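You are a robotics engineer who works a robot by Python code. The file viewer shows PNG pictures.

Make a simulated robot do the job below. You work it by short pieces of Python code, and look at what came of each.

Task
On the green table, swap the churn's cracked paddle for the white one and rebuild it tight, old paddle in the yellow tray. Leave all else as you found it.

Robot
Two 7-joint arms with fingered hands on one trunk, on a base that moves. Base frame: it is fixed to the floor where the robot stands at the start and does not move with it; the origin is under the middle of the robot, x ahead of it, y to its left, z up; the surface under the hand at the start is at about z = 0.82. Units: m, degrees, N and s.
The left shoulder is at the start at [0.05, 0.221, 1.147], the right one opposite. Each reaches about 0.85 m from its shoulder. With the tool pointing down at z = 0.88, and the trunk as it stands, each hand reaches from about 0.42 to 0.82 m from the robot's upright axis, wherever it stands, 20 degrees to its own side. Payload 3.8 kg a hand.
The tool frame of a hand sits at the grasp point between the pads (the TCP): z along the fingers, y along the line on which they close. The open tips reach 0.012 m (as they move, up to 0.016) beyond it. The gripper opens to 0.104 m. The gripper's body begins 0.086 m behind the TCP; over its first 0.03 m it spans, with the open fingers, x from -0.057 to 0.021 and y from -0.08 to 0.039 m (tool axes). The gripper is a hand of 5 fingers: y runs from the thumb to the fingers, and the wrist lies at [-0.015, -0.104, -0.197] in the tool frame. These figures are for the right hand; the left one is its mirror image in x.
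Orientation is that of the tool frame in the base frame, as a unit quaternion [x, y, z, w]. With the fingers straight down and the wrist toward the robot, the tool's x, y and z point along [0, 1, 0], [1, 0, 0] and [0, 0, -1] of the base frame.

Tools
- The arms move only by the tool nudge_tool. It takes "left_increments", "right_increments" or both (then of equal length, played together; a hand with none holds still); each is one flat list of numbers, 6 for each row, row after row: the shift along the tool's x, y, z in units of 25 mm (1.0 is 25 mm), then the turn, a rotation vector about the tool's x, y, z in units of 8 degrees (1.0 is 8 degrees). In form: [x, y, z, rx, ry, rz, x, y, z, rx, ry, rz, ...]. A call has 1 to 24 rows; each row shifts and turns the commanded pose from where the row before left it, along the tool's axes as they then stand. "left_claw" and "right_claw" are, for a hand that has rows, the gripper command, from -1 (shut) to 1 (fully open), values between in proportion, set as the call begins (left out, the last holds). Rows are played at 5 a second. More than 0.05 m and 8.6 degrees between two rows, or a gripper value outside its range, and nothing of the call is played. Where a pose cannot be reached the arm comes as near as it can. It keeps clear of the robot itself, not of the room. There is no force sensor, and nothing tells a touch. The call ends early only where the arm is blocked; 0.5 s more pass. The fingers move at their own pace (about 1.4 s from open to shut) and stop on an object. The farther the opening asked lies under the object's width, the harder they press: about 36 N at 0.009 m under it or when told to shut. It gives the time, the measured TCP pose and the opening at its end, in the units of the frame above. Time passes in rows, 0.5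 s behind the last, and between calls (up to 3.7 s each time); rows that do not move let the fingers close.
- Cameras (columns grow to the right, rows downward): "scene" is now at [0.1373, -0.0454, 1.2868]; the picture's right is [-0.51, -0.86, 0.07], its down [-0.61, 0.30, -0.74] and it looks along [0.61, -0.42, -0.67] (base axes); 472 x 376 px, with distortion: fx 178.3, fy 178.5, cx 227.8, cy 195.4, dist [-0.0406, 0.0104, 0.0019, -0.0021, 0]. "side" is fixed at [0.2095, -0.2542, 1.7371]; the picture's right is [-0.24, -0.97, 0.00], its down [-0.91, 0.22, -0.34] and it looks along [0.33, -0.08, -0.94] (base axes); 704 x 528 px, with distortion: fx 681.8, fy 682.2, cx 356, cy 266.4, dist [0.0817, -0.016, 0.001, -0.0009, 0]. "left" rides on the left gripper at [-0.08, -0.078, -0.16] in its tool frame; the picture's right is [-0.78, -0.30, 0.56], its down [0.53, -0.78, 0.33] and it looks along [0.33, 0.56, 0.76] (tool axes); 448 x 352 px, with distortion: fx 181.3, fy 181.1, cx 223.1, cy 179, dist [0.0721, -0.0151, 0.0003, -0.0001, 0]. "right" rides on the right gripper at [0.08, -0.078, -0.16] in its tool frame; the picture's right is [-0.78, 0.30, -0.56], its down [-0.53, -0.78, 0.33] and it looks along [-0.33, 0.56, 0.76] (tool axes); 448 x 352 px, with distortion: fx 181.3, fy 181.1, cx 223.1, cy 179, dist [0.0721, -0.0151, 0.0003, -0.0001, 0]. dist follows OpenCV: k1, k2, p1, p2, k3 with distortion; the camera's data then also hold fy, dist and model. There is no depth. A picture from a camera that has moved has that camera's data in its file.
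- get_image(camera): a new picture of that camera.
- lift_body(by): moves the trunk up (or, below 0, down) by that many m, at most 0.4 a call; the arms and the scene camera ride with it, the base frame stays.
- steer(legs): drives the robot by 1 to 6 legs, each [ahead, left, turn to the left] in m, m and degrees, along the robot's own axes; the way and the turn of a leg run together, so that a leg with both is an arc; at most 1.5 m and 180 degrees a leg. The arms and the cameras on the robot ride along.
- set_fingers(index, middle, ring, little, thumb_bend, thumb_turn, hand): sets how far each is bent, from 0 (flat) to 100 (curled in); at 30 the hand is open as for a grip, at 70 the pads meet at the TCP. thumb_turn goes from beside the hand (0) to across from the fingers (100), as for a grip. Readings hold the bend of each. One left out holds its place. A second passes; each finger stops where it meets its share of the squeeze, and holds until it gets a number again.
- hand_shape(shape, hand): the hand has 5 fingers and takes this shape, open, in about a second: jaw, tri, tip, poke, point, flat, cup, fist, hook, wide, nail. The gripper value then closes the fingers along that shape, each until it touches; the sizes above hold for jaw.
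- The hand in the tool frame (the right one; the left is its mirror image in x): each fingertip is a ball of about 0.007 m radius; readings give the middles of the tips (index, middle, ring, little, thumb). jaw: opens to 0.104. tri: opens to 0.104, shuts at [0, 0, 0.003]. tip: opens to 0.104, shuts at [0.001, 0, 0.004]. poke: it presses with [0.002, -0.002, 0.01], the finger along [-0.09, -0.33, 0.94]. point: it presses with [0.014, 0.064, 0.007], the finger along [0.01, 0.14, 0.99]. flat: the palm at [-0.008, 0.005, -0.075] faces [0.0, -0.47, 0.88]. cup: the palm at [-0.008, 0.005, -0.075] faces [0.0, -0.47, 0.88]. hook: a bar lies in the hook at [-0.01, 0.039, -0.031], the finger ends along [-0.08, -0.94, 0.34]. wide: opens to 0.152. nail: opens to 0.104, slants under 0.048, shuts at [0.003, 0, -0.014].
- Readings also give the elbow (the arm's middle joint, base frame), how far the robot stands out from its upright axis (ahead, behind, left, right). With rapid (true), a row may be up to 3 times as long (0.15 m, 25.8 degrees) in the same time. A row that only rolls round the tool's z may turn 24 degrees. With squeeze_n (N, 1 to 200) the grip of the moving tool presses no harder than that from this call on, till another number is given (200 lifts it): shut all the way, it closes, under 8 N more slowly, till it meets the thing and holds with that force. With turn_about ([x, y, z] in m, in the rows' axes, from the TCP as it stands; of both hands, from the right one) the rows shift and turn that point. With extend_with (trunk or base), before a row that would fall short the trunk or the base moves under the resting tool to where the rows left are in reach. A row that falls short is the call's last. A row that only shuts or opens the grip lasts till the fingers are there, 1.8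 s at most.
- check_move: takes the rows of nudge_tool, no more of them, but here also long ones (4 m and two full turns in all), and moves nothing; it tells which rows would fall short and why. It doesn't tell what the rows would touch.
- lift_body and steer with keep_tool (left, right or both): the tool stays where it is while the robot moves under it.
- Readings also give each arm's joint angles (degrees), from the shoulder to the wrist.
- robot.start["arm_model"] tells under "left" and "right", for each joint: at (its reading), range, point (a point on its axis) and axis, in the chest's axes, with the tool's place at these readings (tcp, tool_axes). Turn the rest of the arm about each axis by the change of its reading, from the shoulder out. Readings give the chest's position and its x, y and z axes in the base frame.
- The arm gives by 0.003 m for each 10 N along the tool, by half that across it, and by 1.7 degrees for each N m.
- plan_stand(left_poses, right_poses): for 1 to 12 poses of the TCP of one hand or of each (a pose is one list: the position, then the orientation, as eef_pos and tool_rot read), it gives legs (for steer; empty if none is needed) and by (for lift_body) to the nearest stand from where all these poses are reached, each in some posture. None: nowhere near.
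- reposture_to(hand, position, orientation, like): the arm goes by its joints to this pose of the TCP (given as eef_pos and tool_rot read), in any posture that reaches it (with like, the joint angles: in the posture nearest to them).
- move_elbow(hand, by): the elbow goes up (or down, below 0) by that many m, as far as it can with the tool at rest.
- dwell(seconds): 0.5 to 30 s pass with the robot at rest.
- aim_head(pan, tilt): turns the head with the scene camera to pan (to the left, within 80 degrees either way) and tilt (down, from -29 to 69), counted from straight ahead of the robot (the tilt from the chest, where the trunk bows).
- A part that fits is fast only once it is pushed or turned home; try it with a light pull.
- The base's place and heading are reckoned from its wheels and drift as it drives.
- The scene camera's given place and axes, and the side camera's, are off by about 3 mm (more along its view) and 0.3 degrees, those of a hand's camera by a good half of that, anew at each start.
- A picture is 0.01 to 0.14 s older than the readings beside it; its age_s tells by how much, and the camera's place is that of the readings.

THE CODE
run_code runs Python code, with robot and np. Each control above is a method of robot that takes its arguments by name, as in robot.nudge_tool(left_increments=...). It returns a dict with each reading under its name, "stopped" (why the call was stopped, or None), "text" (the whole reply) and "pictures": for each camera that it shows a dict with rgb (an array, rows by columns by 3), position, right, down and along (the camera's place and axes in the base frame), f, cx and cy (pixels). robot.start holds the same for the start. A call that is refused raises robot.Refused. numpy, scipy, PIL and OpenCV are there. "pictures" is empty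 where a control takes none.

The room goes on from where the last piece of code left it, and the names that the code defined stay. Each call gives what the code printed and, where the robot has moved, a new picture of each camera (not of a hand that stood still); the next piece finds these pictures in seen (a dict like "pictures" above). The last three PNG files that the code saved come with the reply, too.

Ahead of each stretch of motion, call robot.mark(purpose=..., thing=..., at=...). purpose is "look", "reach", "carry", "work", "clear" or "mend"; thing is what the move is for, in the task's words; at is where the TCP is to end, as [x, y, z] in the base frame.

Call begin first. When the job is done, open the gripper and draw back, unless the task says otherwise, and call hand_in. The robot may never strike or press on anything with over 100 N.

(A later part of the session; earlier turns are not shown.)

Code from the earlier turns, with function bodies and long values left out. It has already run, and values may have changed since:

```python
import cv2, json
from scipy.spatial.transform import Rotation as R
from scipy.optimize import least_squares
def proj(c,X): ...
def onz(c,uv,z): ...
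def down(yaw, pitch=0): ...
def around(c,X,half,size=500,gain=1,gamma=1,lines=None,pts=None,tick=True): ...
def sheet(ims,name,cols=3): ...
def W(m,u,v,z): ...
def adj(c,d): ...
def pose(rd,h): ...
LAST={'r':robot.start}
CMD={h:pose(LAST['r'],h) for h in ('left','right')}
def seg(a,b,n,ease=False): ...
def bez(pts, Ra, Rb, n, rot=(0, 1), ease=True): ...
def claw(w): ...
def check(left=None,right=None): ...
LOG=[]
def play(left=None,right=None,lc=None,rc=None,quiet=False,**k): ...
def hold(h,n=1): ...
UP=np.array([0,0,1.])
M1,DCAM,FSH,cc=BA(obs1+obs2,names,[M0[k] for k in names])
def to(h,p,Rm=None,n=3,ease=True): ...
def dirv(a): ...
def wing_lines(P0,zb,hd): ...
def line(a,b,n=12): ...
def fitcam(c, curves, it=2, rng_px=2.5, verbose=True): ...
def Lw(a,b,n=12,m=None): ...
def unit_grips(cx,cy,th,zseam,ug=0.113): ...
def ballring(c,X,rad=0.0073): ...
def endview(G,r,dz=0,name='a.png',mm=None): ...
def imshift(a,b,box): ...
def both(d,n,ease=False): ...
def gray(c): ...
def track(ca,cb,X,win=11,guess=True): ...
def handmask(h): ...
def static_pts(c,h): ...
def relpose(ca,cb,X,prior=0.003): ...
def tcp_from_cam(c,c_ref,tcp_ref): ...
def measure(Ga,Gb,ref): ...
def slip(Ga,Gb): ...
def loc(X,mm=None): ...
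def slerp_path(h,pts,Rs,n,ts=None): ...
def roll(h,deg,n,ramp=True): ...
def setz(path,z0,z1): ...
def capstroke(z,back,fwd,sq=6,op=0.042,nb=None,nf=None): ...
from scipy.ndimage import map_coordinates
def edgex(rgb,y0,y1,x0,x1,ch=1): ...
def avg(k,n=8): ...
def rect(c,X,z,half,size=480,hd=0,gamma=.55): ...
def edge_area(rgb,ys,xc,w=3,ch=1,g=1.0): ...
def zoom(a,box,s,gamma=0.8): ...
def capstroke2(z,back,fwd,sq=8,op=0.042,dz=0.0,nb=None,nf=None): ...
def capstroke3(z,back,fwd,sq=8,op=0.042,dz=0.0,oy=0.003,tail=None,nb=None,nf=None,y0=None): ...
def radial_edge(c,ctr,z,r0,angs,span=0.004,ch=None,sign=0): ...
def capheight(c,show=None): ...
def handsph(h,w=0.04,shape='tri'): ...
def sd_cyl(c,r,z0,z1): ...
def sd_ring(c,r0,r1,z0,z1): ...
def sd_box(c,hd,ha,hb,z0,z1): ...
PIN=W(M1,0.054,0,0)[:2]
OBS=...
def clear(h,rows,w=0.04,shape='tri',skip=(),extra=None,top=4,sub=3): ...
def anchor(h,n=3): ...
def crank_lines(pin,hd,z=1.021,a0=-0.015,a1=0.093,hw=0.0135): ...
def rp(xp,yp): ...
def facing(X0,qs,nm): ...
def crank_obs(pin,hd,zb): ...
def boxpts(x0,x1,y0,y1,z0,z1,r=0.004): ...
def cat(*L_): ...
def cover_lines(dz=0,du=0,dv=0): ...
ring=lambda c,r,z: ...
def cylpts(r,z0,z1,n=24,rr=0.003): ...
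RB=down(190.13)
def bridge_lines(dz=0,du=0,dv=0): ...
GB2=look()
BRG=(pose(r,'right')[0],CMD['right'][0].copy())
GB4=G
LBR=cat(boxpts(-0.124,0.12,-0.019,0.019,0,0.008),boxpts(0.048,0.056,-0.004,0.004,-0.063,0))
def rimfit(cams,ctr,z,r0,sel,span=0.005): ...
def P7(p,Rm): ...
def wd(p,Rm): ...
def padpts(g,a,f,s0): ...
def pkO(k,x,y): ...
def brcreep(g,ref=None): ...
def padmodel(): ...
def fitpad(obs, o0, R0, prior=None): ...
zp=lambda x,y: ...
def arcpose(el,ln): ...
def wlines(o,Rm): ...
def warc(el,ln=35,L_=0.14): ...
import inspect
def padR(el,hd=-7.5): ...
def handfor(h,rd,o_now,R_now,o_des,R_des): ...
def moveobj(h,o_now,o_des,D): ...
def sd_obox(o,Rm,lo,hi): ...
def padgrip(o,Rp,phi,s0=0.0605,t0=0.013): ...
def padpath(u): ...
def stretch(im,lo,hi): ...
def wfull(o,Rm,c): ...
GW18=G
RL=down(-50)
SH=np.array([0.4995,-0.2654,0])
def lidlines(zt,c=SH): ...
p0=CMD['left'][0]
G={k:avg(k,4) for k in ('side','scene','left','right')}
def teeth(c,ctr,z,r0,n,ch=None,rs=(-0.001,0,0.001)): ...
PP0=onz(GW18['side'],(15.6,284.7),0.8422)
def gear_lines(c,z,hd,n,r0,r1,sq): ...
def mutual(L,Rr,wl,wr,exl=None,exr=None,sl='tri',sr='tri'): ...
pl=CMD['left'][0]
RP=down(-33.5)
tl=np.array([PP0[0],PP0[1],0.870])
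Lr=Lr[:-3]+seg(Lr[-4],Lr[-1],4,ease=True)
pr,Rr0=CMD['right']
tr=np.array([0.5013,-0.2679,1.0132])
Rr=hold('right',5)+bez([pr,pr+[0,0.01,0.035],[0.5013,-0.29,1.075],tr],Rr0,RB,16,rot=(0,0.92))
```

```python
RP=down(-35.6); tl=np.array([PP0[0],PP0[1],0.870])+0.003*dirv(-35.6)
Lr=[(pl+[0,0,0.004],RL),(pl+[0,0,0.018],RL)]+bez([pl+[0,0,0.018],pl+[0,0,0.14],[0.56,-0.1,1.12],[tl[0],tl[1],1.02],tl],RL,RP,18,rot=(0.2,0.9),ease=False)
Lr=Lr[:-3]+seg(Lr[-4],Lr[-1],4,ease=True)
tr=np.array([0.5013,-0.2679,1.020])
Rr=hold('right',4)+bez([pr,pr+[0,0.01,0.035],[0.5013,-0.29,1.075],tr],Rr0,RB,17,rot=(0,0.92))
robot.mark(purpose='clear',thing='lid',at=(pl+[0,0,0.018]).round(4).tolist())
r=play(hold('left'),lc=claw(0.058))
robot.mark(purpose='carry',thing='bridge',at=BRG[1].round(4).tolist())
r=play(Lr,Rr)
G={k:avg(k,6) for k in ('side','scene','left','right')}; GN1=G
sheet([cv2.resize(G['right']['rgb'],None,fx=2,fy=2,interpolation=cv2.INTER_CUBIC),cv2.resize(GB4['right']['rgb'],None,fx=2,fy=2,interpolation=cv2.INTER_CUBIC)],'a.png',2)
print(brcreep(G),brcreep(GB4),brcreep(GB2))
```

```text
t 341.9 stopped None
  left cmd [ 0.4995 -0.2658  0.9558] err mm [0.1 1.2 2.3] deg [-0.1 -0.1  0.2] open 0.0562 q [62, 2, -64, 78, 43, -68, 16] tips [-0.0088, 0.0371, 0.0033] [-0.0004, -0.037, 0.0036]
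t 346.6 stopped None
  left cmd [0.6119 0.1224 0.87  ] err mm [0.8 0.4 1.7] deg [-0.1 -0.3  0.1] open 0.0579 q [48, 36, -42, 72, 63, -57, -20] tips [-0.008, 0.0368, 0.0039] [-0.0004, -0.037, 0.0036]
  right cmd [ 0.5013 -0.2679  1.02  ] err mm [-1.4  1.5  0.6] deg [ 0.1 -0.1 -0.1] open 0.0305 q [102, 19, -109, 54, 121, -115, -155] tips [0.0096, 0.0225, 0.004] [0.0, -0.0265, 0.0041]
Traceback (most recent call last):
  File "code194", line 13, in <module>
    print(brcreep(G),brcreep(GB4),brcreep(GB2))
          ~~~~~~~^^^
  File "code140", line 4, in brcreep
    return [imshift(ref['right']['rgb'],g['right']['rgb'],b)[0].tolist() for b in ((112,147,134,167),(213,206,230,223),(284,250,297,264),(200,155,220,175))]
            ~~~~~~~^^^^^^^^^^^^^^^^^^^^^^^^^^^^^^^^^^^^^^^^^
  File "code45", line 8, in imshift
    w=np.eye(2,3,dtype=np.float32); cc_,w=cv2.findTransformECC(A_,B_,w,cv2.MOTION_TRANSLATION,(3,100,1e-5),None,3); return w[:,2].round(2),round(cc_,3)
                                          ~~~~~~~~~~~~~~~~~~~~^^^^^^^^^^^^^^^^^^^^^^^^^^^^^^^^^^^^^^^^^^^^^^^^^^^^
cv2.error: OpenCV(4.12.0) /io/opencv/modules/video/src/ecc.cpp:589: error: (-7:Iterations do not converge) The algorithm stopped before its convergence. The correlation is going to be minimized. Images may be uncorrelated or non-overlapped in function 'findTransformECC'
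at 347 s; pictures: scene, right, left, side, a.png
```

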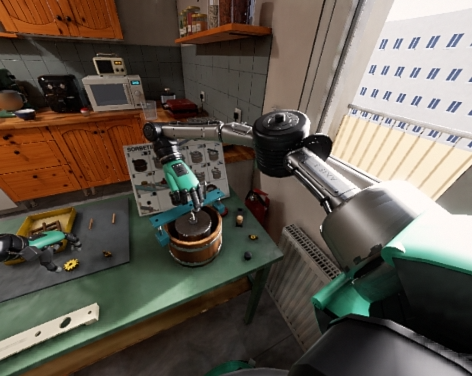

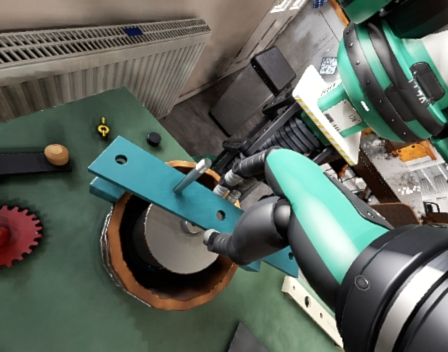

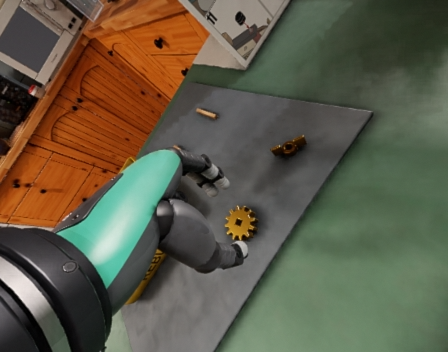

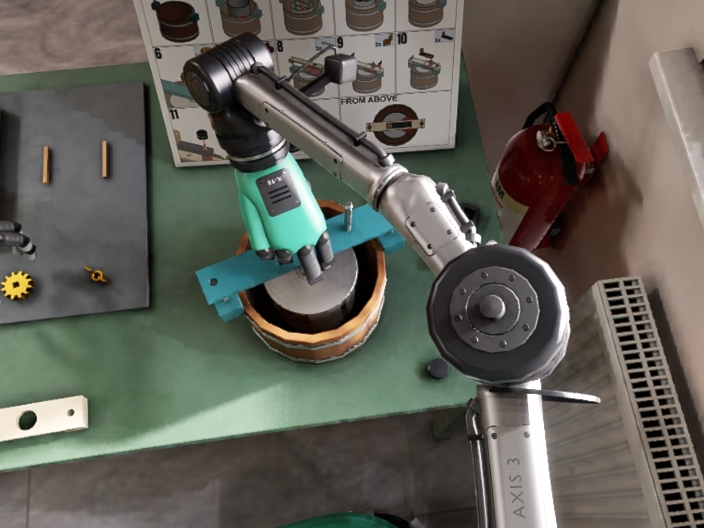

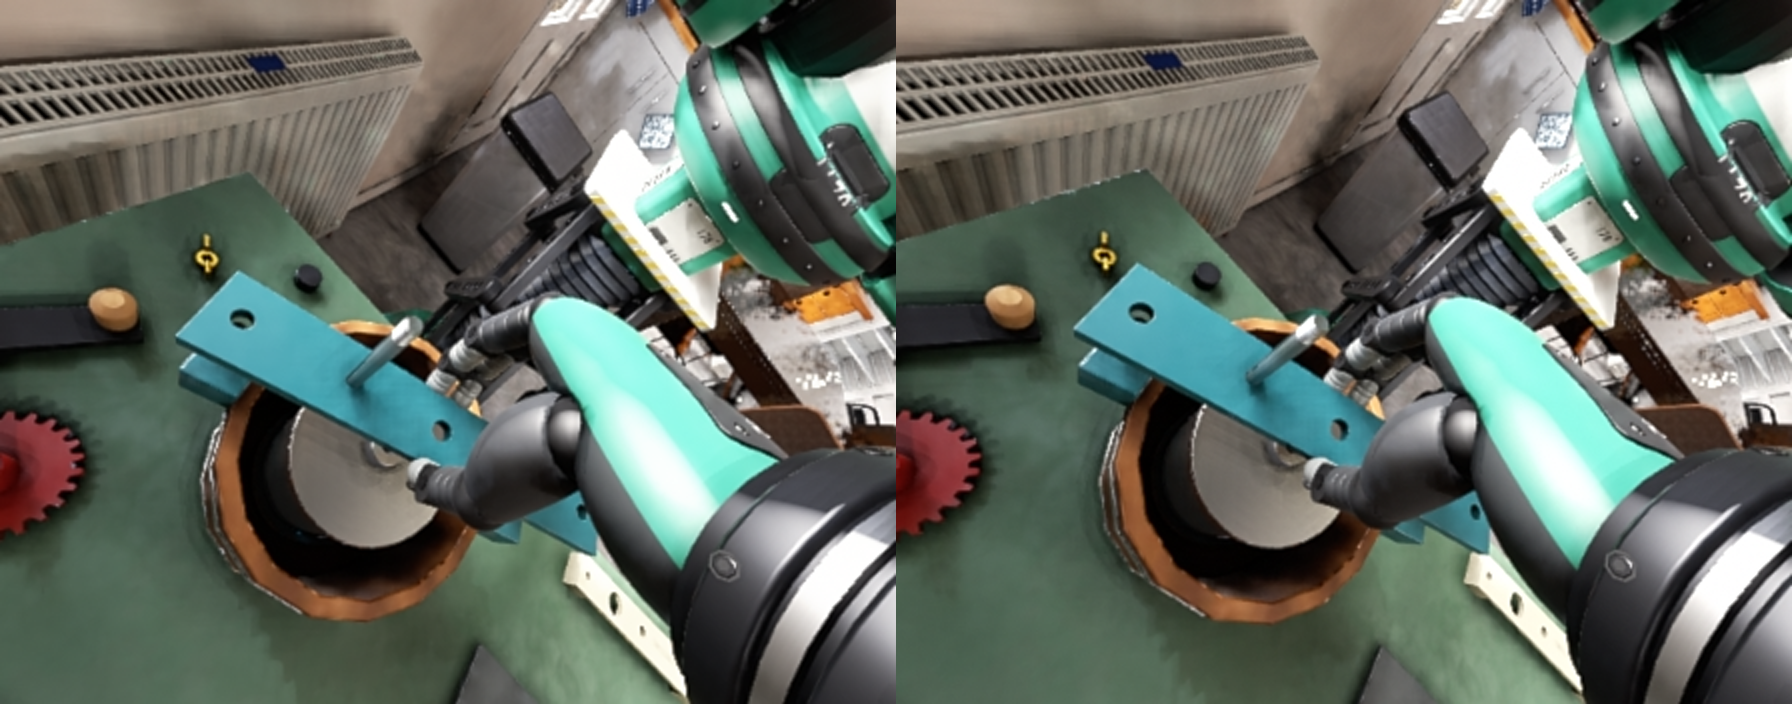

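```python
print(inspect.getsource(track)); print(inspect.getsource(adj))
def brl(dz,T=None):
    Ls=bridge_lines(dz)+[ring(W(M1,u,0,0),0.0045,0.9676+dz) for u in (-0.108,0.108)]+[ring(W(M1,0,0,0),0.0058,0.9676+dz),ring(PIN,0.004,1.031+dz)]
    return Ls
ims=[]
for g_,dz in ((GB2,0),(G,0.0528)):
    ims+=[around(g_['right'],W(M1,0.1,0,0.9676+dz),0.035,470,gamma=.7,lines=brl(dz)),around(g_['right'],W(M1,0.03,0,0.985+dz),0.04,470,gamma=.7,lines=brl(dz)),around(g_['right'],W(M1,-0.1,0,0.9676+dz),0.035,470,gamma=.6,lines=brl(dz)),around(g_['side'],W(M1,-0.1,0,0.9676+dz),0.035,470,gamma=.7,lines=brl(dz))]
for g_,dz in ((GB2,0),(G,0.0528)):
    ims+=[around(g_['side'],W(M1,0.07,0,0.985+dz),0.04,470,gamma=.7,lines=brl(dz)),around(g_['scene'],W(M1,-0.1,0,0.9676+dz),0.05,470,gamma=.7,lines=brl(dz)),around(g_['scene'],W(M1,0.08,0,0.9676+dz),0.06,470,gamma=.7,lines=brl(dz)),around(g_['left'],W(M1,-0.08,0,0.9676+dz),0.06,470,gamma=.7,lines=brl(dz))]
sheet(ims,'a.png',4)
```

```text
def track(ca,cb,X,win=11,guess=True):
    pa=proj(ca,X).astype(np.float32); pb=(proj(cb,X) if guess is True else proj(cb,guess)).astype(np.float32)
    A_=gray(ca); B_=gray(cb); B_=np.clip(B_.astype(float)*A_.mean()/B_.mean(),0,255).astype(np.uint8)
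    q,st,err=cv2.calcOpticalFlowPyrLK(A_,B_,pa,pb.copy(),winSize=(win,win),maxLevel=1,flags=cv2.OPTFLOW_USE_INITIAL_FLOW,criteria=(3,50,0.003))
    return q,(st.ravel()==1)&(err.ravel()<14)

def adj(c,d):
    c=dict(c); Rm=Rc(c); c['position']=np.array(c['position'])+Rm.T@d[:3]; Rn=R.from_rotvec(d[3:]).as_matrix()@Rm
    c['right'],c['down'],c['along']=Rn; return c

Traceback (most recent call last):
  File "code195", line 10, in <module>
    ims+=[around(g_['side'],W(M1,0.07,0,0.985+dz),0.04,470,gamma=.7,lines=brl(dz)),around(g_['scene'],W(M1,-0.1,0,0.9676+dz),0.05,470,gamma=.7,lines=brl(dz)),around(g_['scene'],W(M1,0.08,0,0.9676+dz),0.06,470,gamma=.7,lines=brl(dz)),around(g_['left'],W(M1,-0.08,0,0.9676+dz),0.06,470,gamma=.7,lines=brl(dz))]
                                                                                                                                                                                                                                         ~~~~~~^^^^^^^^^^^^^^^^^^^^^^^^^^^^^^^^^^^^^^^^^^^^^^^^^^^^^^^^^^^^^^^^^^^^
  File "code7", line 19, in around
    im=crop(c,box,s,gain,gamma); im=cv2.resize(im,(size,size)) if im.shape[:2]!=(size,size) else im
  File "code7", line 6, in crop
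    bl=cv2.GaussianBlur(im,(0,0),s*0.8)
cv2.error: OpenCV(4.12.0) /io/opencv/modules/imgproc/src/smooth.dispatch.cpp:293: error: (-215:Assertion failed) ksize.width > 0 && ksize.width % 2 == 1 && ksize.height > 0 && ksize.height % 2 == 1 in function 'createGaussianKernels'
at 347 s; pictures: none, as the robot has not moved
```

```python
ims=[]
for g_,dz in ((GB2,0),(G,0.0528)):
    ims+=[around(g_['right'],W(M1,0.1,0,0.9676+dz),0.035,470,gamma=.7,lines=brl(dz)),around(g_['right'],W(M1,0.03,0,0.985+dz),0.04,470,gamma=.7,lines=brl(dz)),around(g_['right'],W(M1,-0.1,0,0.9676+dz),0.035,470,gamma=.6,lines=brl(dz)),around(g_['side'],W(M1,-0.1,0,0.9676+dz),0.035,470,gamma=.7,lines=brl(dz))]
for g_,dz in ((GB2,0),(G,0.0528)):
    ims+=[around(g_['side'],W(M1,0.07,0,0.985+dz),0.04,470,gamma=.7,lines=brl(dz)),around(g_['scene'],W(M1,-0.1,0,0.9676+dz),0.05,470,gamma=.7,lines=brl(dz)),around(g_['scene'],W(M1,0.08,0,0.9676+dz),0.06,470,gamma=.7,lines=brl(dz)),around(g_['scene'],W(M1,0,0,0.9676+dz),0.06,470,gamma=.7,lines=brl(dz))]
sheet(ims,'a.png',4)
```

```text
at 347 s; pictures: a.png
```

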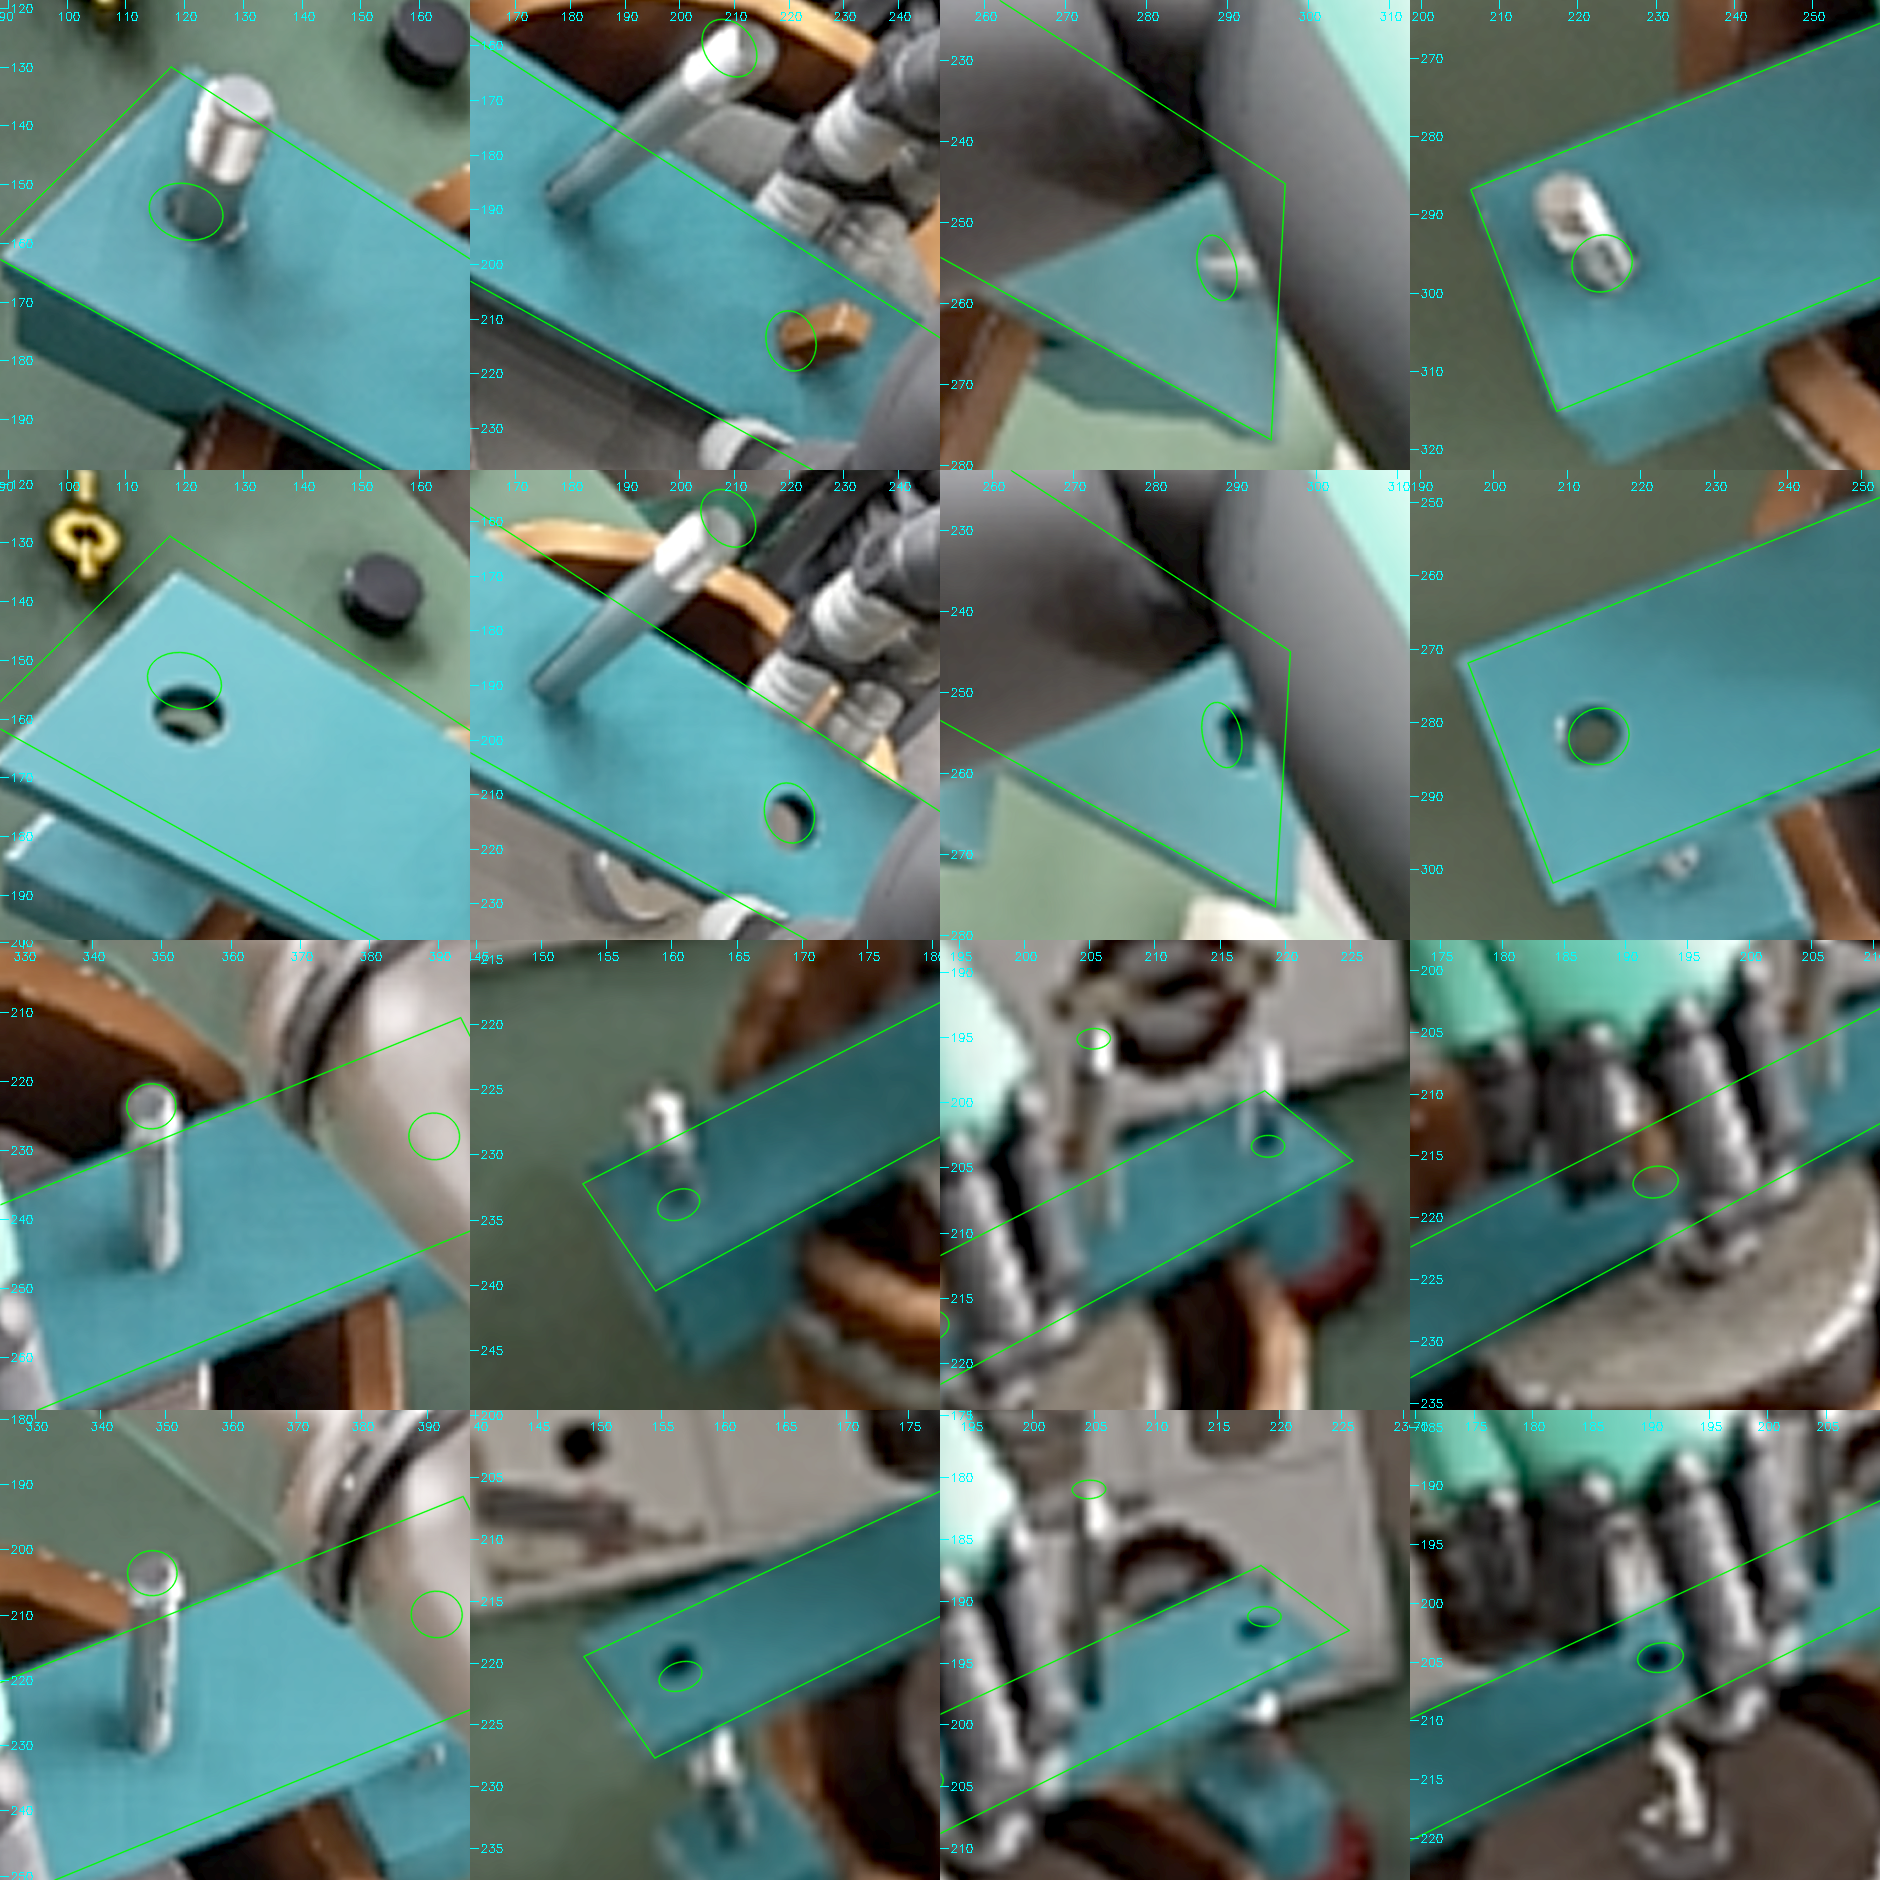

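```python
def statics(c,z=0.8205,n=60):
    # textured static points (parked parts, rims) as seen in c
    return None
XS=np.array([[0.419,-0.469,0.832],[0.362,-0.405,0.84],[0.616,-0.427+0.0,0.85],[0.4945,-0.4515,0.86],W(M1,0.122,0.019,0.9596),[0.43,0.179-0.1,0.845]])
def featfit(ref,cur,dz,feats,camfix=None):
    obs=[]
    for k,X,d in feats:
        c=cur[k]; obs.append((camfix.get(k,c) if camfix else c,np.array(X),proj(c,np.array(X)+[0,0,dz])[0]+d,{'right':1,'side':1.3,'scene':0.8,'left':1}[k]))
    C0=W(M1,0,0,0.9636)
    f=lambda x,X:C0+R.from_rotvec(x[3:]).apply(X-C0)+x[:3]+[0,0,dz]
    o_=least_squares(lambda x:np.concatenate([(proj(c,f(x,X))[0]-uv)*w for c,X,uv,w in obs]),np.zeros(6),x_scale=1e-3)
    return o_.x,o_.fun.reshape(-1,2).round(1),lambda X:f(o_.x,np.array(X))
hR,hL,hC=W(M1,0.108,0,0.9676),W(M1,-0.108,0,0.9676),W(M1,0,0,0.9676); pT=np.r_[PIN[:2],1.031]
feats=[('right',hR,(-2.5,4.0)),('right',pT,(-6.4,1.8)),('right',hC,(-1.3,1.6)),('right',W(M1,-0.122,0.019,0.9676),(1.6,0.25)),
('right',W(M1,0.122,-0.019,0.9676),((177-169-(193-171))/5.85,(572-536-(66-67))/5.85)),('right',np.r_[PIN[:2],0.9676],((555-570+1)/5.45,(690-470-195+2)/5.45)),
('side',hL,(-0.9,-0.1)),('side',pT,(-0.15,0.3)),('scene',hL,(0.1,0.3)),('scene',hR,(-0.4,1.6))]
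x,res,fm=featfit(GB2,G,0.0528,feats); print((x[:3]*1000).round(1),np.degrees(x[3:]).round(2),res.tolist())
for nm,X in (('L',hL),('C',hC),('R',hR)): print(nm,((fm(X-[0,0,0.008])-(X-[0,0,0.008])-[0,0,0.0528])*1000).round(1))
# how the right camera's reading compares with static things
ims=[]
pts=[W(M1,0.122,0.019,0.9596),W(M1,0.122,0.019,0.94),[0.419,-0.469,0.83],[0.362,-0.405,0.84],[0.616,-0.427,0.83],SH+[0,0,0.9465]]
for g_ in (GB2,G): ims+=[around(g_['right'],np.array(X),0.03,310,gamma=.7,pts=[X]) for X in pts]
sheet(ims,'a.png',6)
```

```text
[ 1.4  0.8 -2.7] [ 1.9  -0.3   0.61] [[0.2, 1.5], [0.9, 0.9], [-0.2, 0.3], [-0.3, 0.1], [-0.1, -0.1], [0.4, -1.7], [0.5, -0.2], [1.3, -0.1], [-0.3, -0.4], [-0.2, -0.4]]
L [0.2 0.7 0.8]
C [ 1.4  0.9 -2.7]
R [ 2.5  1.2 -6.1]
at 347 s; pictures: a.png
```

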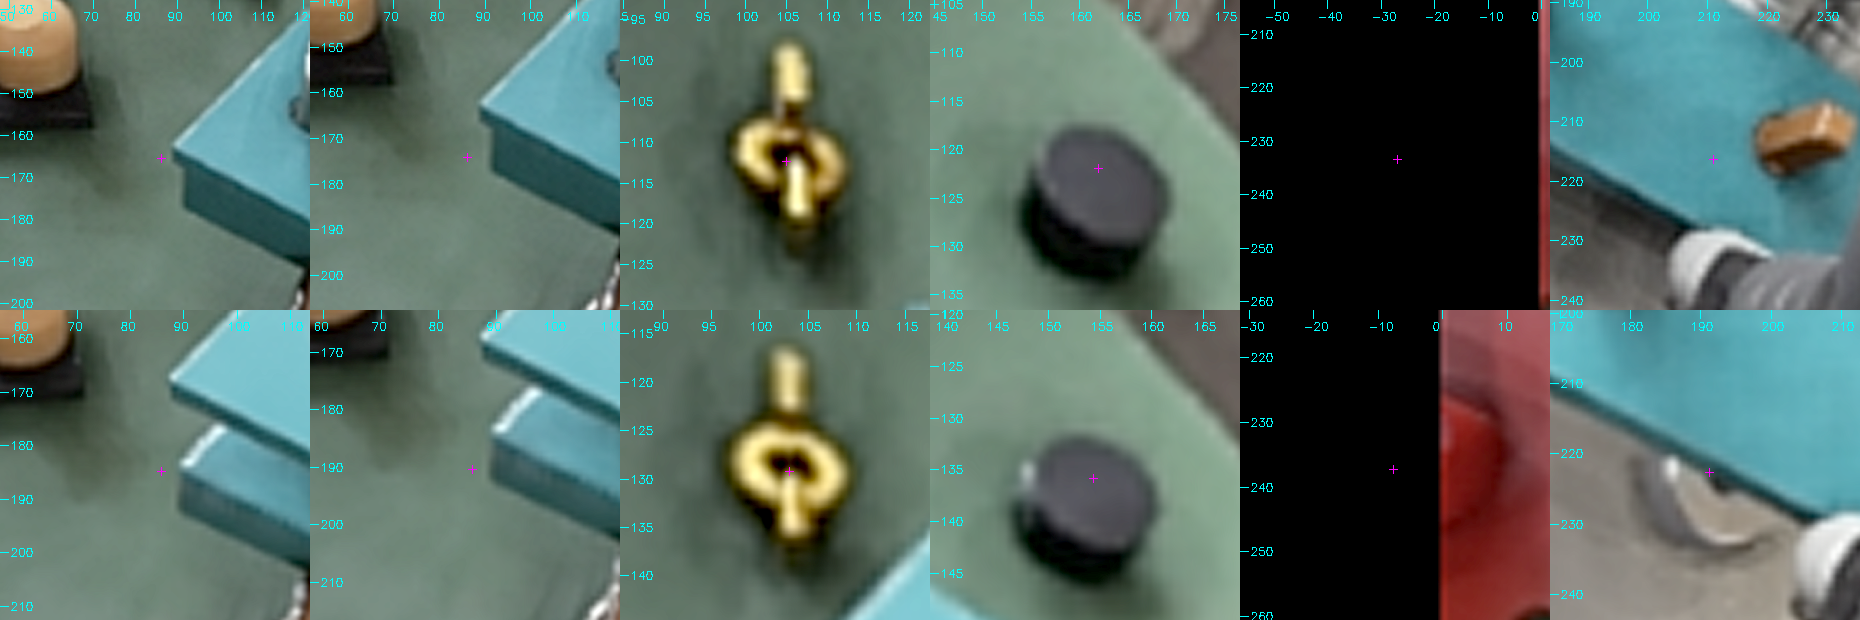

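```python
def edgeoff(c,A,B,span=3.0,n=12):
    # mean offset (px, along the normal) of the strongest colour edge near the projected segment A-B
    t=np.linspace(0,1,n)[:,None]; uv=proj(c,np.array(A)+(np.array(B)-A)*t); d=uv[-1]-uv[0]; d/=np.linalg.norm(d); nn=np.array([-d[1],d[0]])
    s=np.arange(-span-1,span+1.01,0.1); P_=uv[:,None]+s[None,:,None]*nn
    im=np.sqrt(c['rgb'].astype(float)); V=np.stack([map_coordinates(im[...,k],[P_[...,1],P_[...,0]],order=3,mode='nearest').mean(0) for k in range(3)],1)
    g_=np.linalg.norm(np.gradient(V,axis=0),axis=1); m=np.abs(s)<=span; k=np.where(m)[0][g_[m].argmax()]
    lo,hi=max(k-7,0),k+8; w=g_[lo:hi]**2
    return (s[lo:hi]*w).sum()/w.sum(),g_[k]*10,uv.mean(0),nn
def edgefit(ref,cur,edges,C0,x0,span=2.0,it=3,prior=None,show=True):
    f=lambda x,X:C0+R.from_rotvec(x[3:]).apply(np.array(X)-C0)+x[:3]
    b=[edgeoff(ref[k],A,B,4.0)[0] if ref else 0 for k,A,B in edges]; x=np.array(x0,float)
    for _ in range(it):
        ob=[]
        for (k,A,B),b_ in zip(edges,b):
            c=dict(cur[k]); uv=proj(c,[f(x,A),f(x,B)]); d=uv[1]-uv[0]; d/=np.linalg.norm(d); nn=np.array([-d[1],d[0]])
            c['cx']=c['cx']+nn[0]*b_; c['cy']=c['cy']+nn[1]*b_
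            o_,st,_,nn=edgeoff(c,f(x,A),f(x,B),span); M_=(np.array(A)+B)/2
            ob.append((cur[k],M_,nn,proj(cur[k],f(x,M_))[0]@nn+o_))
        res=lambda y:np.r_[[proj(c,f(y,M_))[0]@nn-t_ for c,M_,nn,t_ in ob],(y-x0)/np.array(prior if prior is not None else [.02]*3+[.3]*3)*0.3]
        o2_=least_squares(res,x,loss='soft_l1',f_scale=0.3,x_scale=1e-3); x=o2_.x
    if show: print('bias',np.round(b,1).tolist()); print('res',o2_.fun[:-6].round(1).tolist())
    return x,(lambda X:f(x,X))
zt,zb=0.9676,0.9596; Wb=lambda u,v,z:W(M1,u,v,z)
E=[('right',Wb(0.121,-0.016,zt),Wb(0.121,-0.004,zt)),('right',Wb(0.121,0.004,zt),Wb(0.121,0.016,zt)),
('right',Wb(0.102,-0.0185,zt),Wb(0.09,-0.0185,zt)),('right',Wb(0.088,-0.0185,zt),Wb(0.072,-0.0185,zt)),('right',Wb(0.045,-0.0185,zt),Wb(0.03,-0.0185,zt)),
('right',Wb(0.085,0.0185,zb),Wb(0.065,0.0185,zb)),('right',Wb(0.055,0.0185,zb),Wb(0.025,0.0185,zb)),('right',Wb(-0.121,0.016,zt),Wb(-0.121,0.006,zt)),
('right',Wb(-0.10,0.0185,zb),Wb(-0.119,0.0185,zb)),
('side',Wb(-0.122,-0.015,zt),Wb(-0.122,0.015,zt)),('side',Wb(-0.118,0.0185,zt),Wb(-0.095,0.0185,zt)),('side',Wb(-0.085,0.0185,zt),Wb(-0.06,0.0185,zt)),('side',Wb(-0.09,-0.0185,zb),Wb(-0.05,-0.0185,zb)),
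('side',Wb(0.03,-0.0185,zb),Wb(0.05,-0.0185,zb)),('side',Wb(0.058,-0.0185,zb),Wb(0.078,-0.0185,zb)),('side',Wb(0.03,0.0185,zt),Wb(0.045,0.0185,zt)),
('scene',Wb(-0.115,0.0185,zt),Wb(-0.06,0.0185,zt)),('scene',Wb(0.065,0.0185,zt),Wb(0.095,0.0185,zt)),('scene',Wb(-0.085,-0.0185,zb),Wb(-0.03,-0.0185,zb)),('scene',Wb(0.04,-0.0185,zb),Wb(0.08,-0.0185,zb))]
def silh(k,c,P0,r0,z0,z1):
    v=np.r_[P0[:2],z0]-c['position']; e=np.cross(v,UP); e/=np.linalg.norm(e)
    return [(k,np.r_[P0[:2],z0]+sg*r0*e,np.r_[P0[:2],z1]+sg*r0*e) for sg in(-1,1)]
PN=PIN[:2]+np.array([-0.0005,0.0015])
E+=silh('right',GB2['right'],PN,0.0035,0.998,1.012)+silh('side',GB2['side'],PIN,0.0037,0.985,1.01)
C0=W(M1,0,0,0.9636); EB=E
x,fm=edgefit(GB2,G,E,C0,[0.0014,0.0008,0.0528-0.0027,np.radians(1.9),np.radians(-.3),np.radians(.6)])
print(((x[:3]-[0,0,0.0528])*1000).round(1),np.degrees(x[3:]).round(2))
for nm,X in (('L',hL),('C',hC),('R',hR)): print(nm,((fm(X-[0,0,0.008])-(X-[0,0,0.008])-[0,0,0.0528])*1000).round(1))
x4,fm4=edgefit(GB2,GB4,E,C0,[0,0,0.046,0,0,0],span=3,it=4); print('GB4',((x4[:3]-[0,0,0.046])*1000).round(1),np.degrees(x4[3:]).round(2))
```

```text
bias [-0.7, -0.8, -2.5, -2.5, -2.1, 0.7, -2.4, 1.3, -1.7, 0.1, -0.9, -1.2, 1.5, 2.7, 1.4, -1.0, -1.3, -2.4, -2.2, -0.2, -0.8, 0.6, -0.1, -1.4]
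res [-0.2, -0.4, 0.0, -0.1, 0.1, -0.1, -0.1, -1.9, -0.9, 0.4, 0.0, -0.3, -0.5, 1.1, -0.6, -0.0, 1.2, -1.6, -0.3, -0.6, 0.1, -0.5, 0.3, -0.3]
[ 1.   1.1 -1.9] [2.21 1.13 0.76]
L [-0.4  0.9  2.6]
C [ 1.   1.3 -1.9]
R [ 2.3  1.6 -6.4]
bias [-0.7, -0.8, -2.5, -2.5, -2.1, 0.7, -2.4, 1.3, -1.7, 0.1, -0.9, -1.2, 1.5, 2.7, 1.4, -1.0, -1.3, -2.4, -2.2, -0.2, -0.8, 0.6, -0.1, -1.4]
res [-0.1, 0.3, -0.2, -0.2, 0.7, 3.0, -0.0, -0.6, -1.2, -0.9, 0.0, -0.2, -0.1, 1.7, -0.1, 0.3, -0.3, -1.8, -1.7, 0.0, -0.1, -0.7, -0.7, -0.6]
GB4 [ 0.9  1.4 -1. ] [-0.   -2.21 -0.05]
at 347 s; pictures: none, as the robot has not moved
```

```python
xx=np.array([0.0012,0.001,0.0528-0.0023,*np.radians([2.05,0.4,0.7])])
D=R.from_rotvec(xx[3:]).inv().as_matrix()
pe,Re=moveobj('right',C0+xx[:3],C0+[0,0,0.044],D)
r=play(None,to('right',pe,Re,3))
G={k:avg(k,6) for k in ('side','scene','right')}; GN2=G
x,fm=edgefit(GB2,G,E,C0,[0,0,0.044,0,0,0])
print(((x[:3]-[0,0,0.044])*1000).round(1),np.degrees(x[3:]).round(2))
for nm,X in (('L',hL),('C',hC),('R',hR)): print(nm,((fm(X-[0,0,0.008])-(X-[0,0,0.008])-[0,0,0.044])*1000).round(1))
ims=[]
for g_,dz in ((GB2,0),(G,0.044)):
    ims+=[around(g_['right'],W(M1,0.1,0,0.9676+dz),0.035,470,gamma=.7,lines=brl(dz)),around(g_['right'],W(M1,0.03,0,0.985+dz),0.04,470,gamma=.7,lines=brl(dz)),around(g_['right'],W(M1,-0.1,0,0.9676+dz),0.035,470,gamma=.6,lines=brl(dz)),around(g_['side'],W(M1,-0.1,0,0.9676+dz),0.035,470,gamma=.7,lines=brl(dz))]
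for g_,dz in ((GB2,0),(G,0.044)):
    ims+=[around(g_['side'],W(M1,0.07,0,0.985+dz),0.04,470,gamma=.7,lines=brl(dz)),around(g_['scene'],W(M1,-0.1,0,0.9676+dz),0.05,470,gamma=.7,lines=brl(dz)),around(g_['scene'],W(M1,0.08,0,0.9676+dz),0.06,470,gamma=.7,lines=brl(dz)),around(g_['scene'],W(M1,0,0,0.9676+dz),0.06,470,gamma=.7,lines=brl(dz))]
sheet(ims,'a.png',4)
```

```text
t 347.5 stopped None
  right cmd [ 0.5    -0.2687  1.0136] err mm [-0.1  2.1 -0.4] deg [ 0.2 -0.4 -0.3] open 0.0305 q [101, 19, -110, 55, 120, -114, -153] tips [0.0096, 0.0225, 0.004] [0.0, -0.0265, 0.0041]
bias [-0.7, -0.8, -2.5, -2.5, -2.1, 0.7, -2.4, 1.3, -1.7, 0.1, -0.9, -1.2, 1.5, 2.7, 1.4, -1.0, -1.3, -2.4, -2.2, -0.2, -0.8, 0.6, -0.1, -1.4]
res [-0.2, -0.1, 0.1, -0.2, 0.3, -0.0, -0.1, -0.5, -0.4, 0.4, 0.1, -0.2, -0.2, 1.4, -0.3, 0.1, -0.2, -1.6, -1.6, -0.5, 0.2, -0.4, 0.3, -1.4]
[0.2 0.8 0.7] [ 0.7  -1.54 -0.25]
L [0.8 0.9 1.5]
C [0.3 0.8 0.7]
R [-0.1  0.7 -0.1]
at 348 s; pictures: scene, right, side, a.png
```

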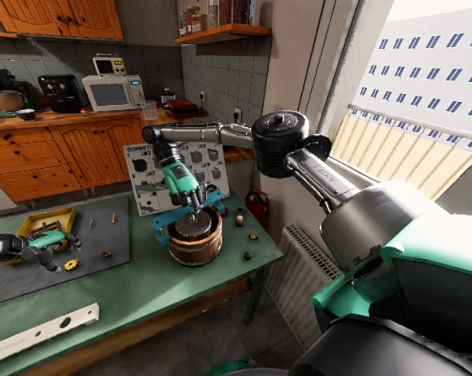

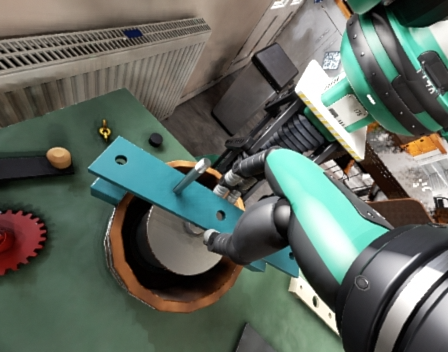

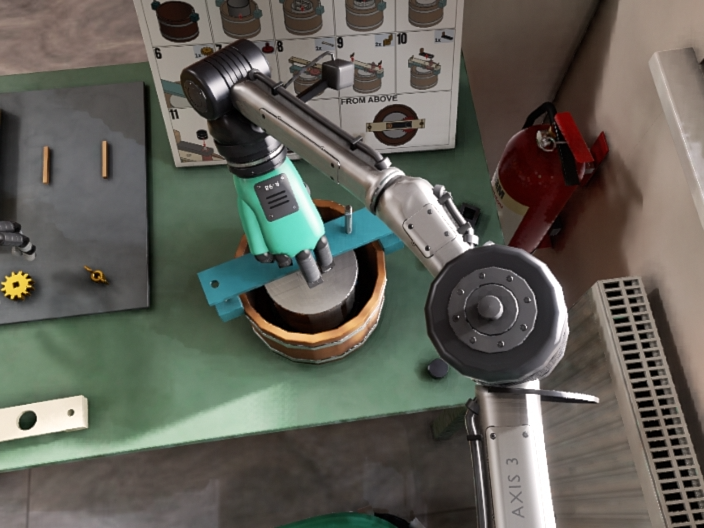

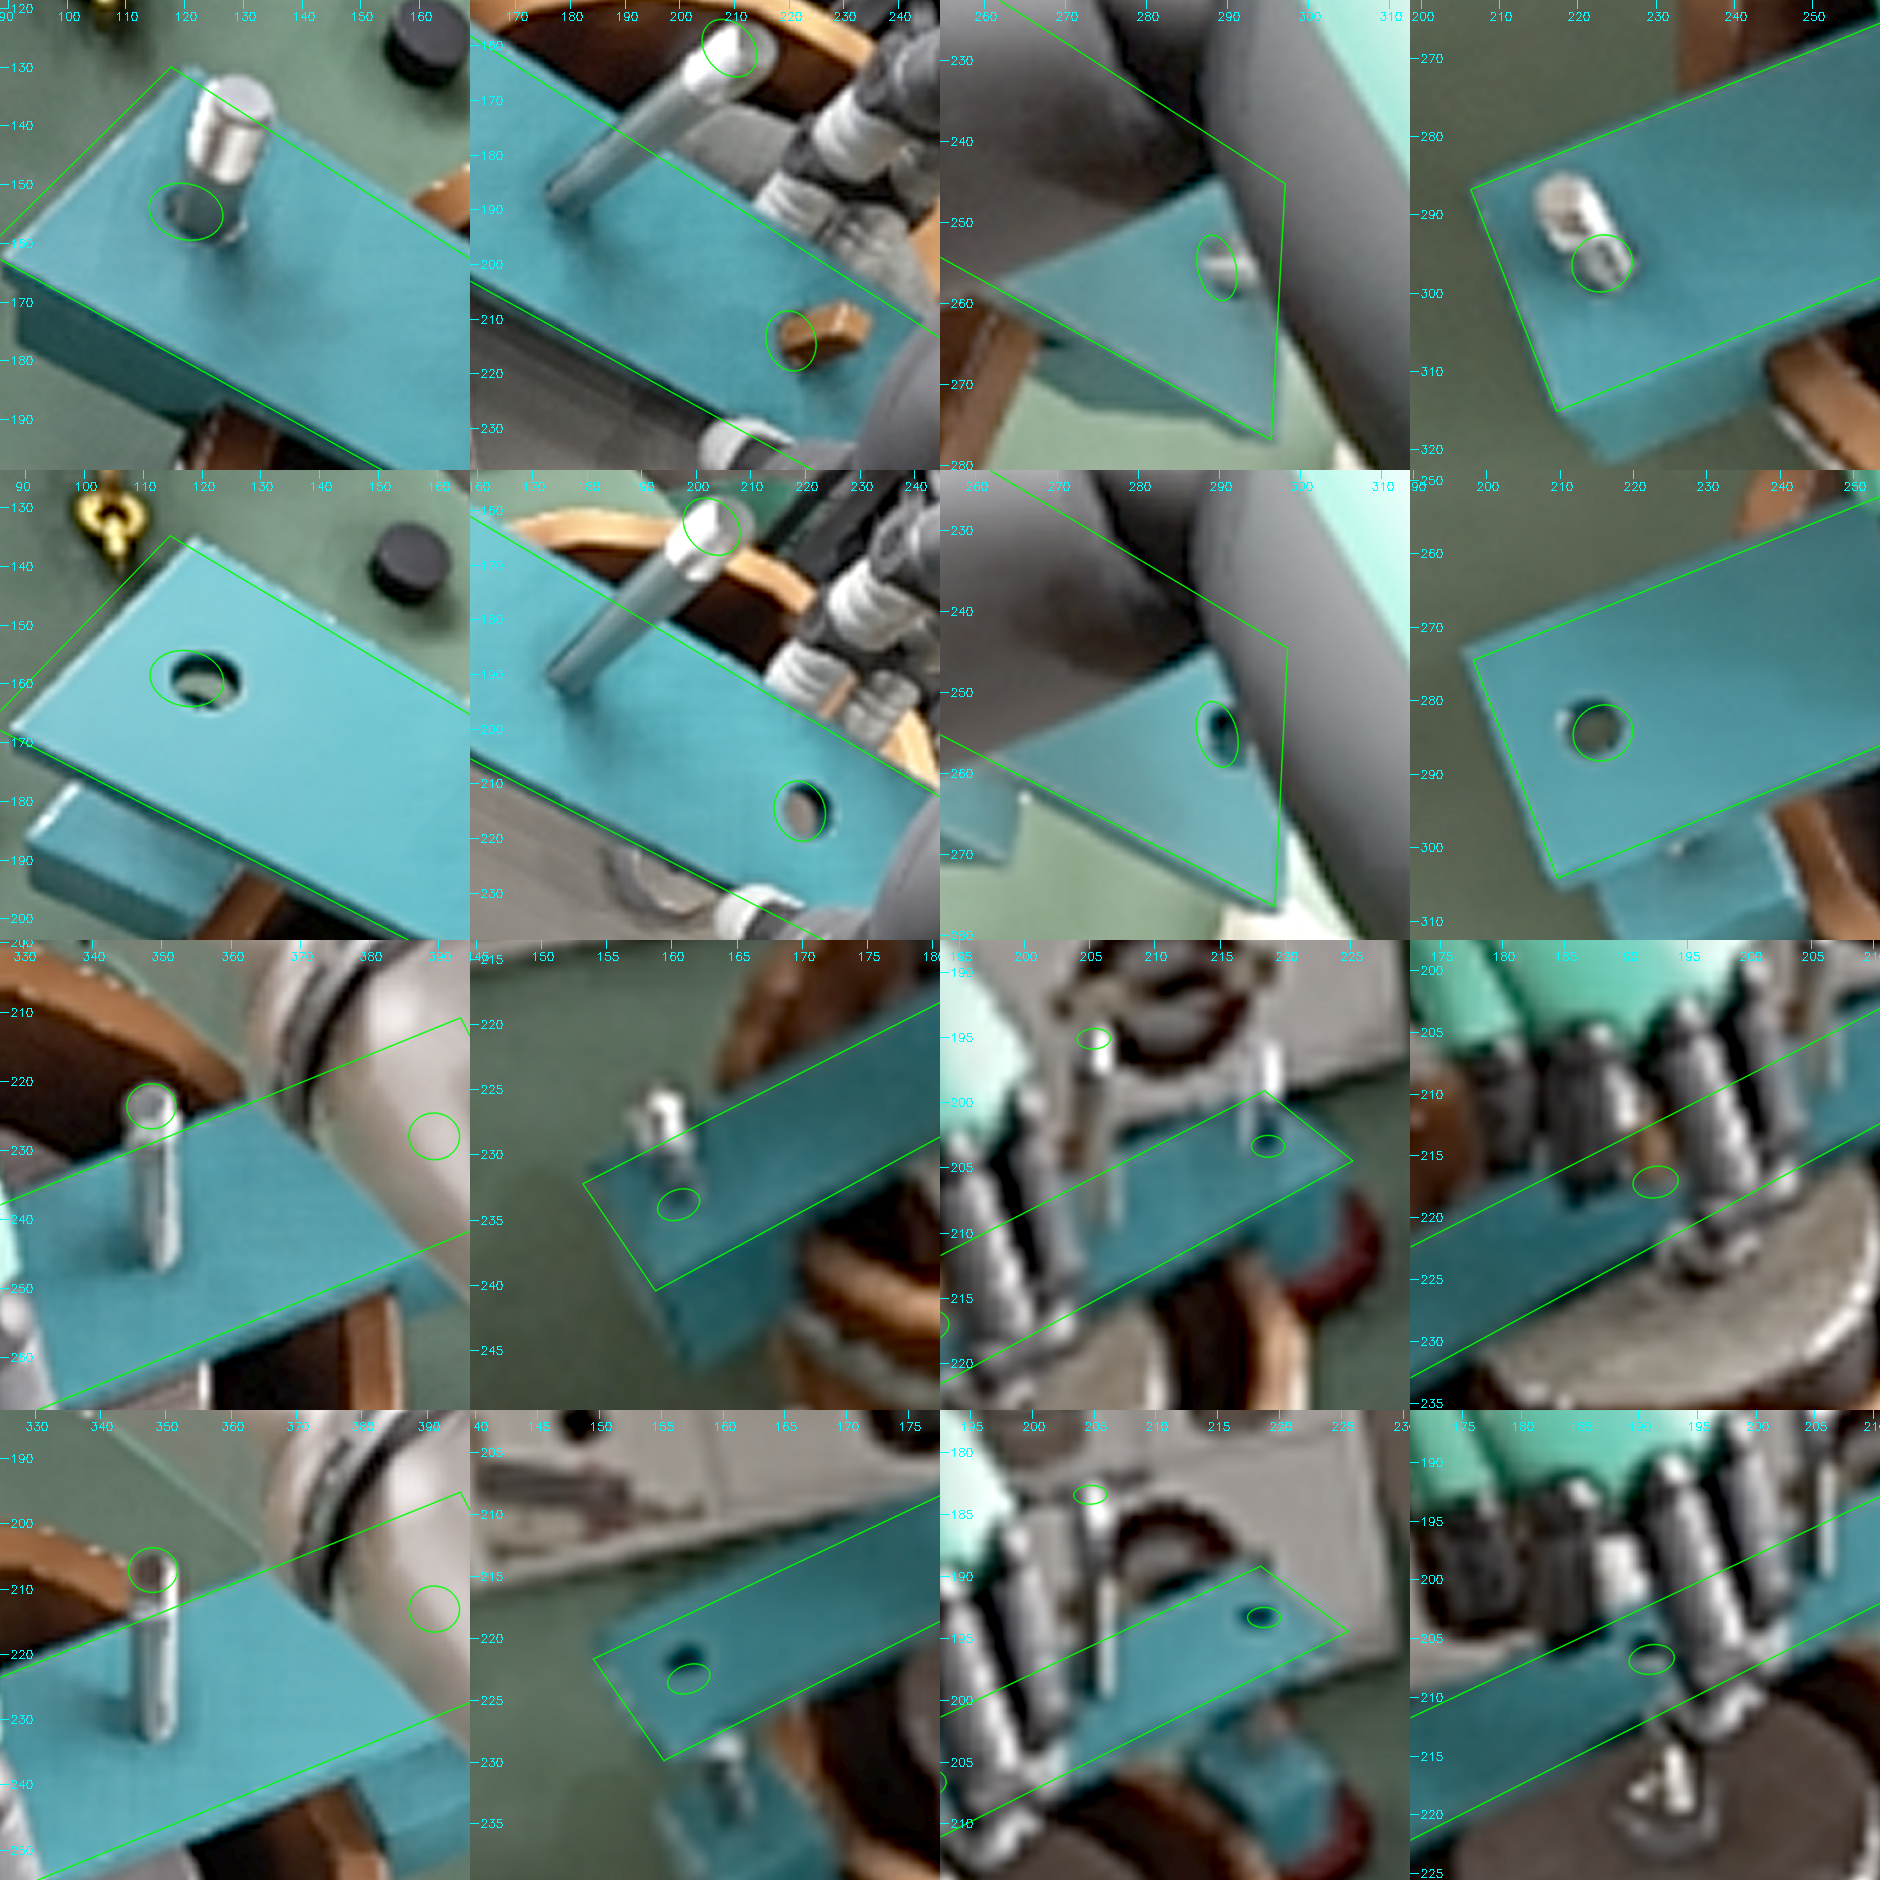

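```python
xx=np.array([0.0003,0.0009,0.0447,*np.radians([0.6,-0.7,-0.22])])
D=R.from_rotvec(xx[3:]).inv().as_matrix()
pe,Re=moveobj('right',C0+xx[:3],C0+[0,0,0.043],D)
rows=[(pe-[0,0,d],Re) for d in (0,0.002,0.005,0.009,0.014)]
r=play(None,rows)
G={k:avg(k,4) for k in ('side','scene','right')}; GN3=G
x,fm=edgefit(GB2,G,E,C0,[0,0,0.029,0,0,0],show=False)
print(((x[:3]-[0,0,0.029])*1000).round(1),np.degrees(x[3:]).round(2))
def brsheet(g_,dz):
    ims=[around(g_['right'],W(M1,0.1,0,0.9676+dz),0.035,600,gamma=.7,lines=brl(dz)),around(g_['right'],W(M1,0.03,0,0.985+dz),0.04,600,gamma=.7,lines=brl(dz)),around(g_['side'],W(M1,-0.1,0,0.9676+dz),0.035,600,gamma=.7,lines=brl(dz)),
    around(g_['scene'],W(M1,-0.1,0,0.9676+dz),0.05,600,gamma=.7,lines=brl(dz)),around(g_['scene'],W(M1,0.08,0,0.9676+dz),0.06,600,gamma=.7,lines=brl(dz)),around(g_['scene'],W(M1,0,0,0.9676+dz),0.05,600,gamma=.7,lines=brl(dz))]
    sheet(ims,'a.png',3)
brsheet(G,0.029)
```

```text
t 349.2 stopped None
  right cmd [ 0.4998 -0.2695  0.998 ] err mm [-0.7  1.4 -0.2] deg [ 0.2 -0.  -0.3] open 0.0305 q [99, 18, -110, 54, 119, -114, -154] tips [0.0096, 0.0225, 0.004] [0.0, -0.0265, 0.0041]
[-0.3 -1.  -0.9] [-0.61  0.91  0.07]
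at 349 s; pictures: scene, right, side, a.png
```

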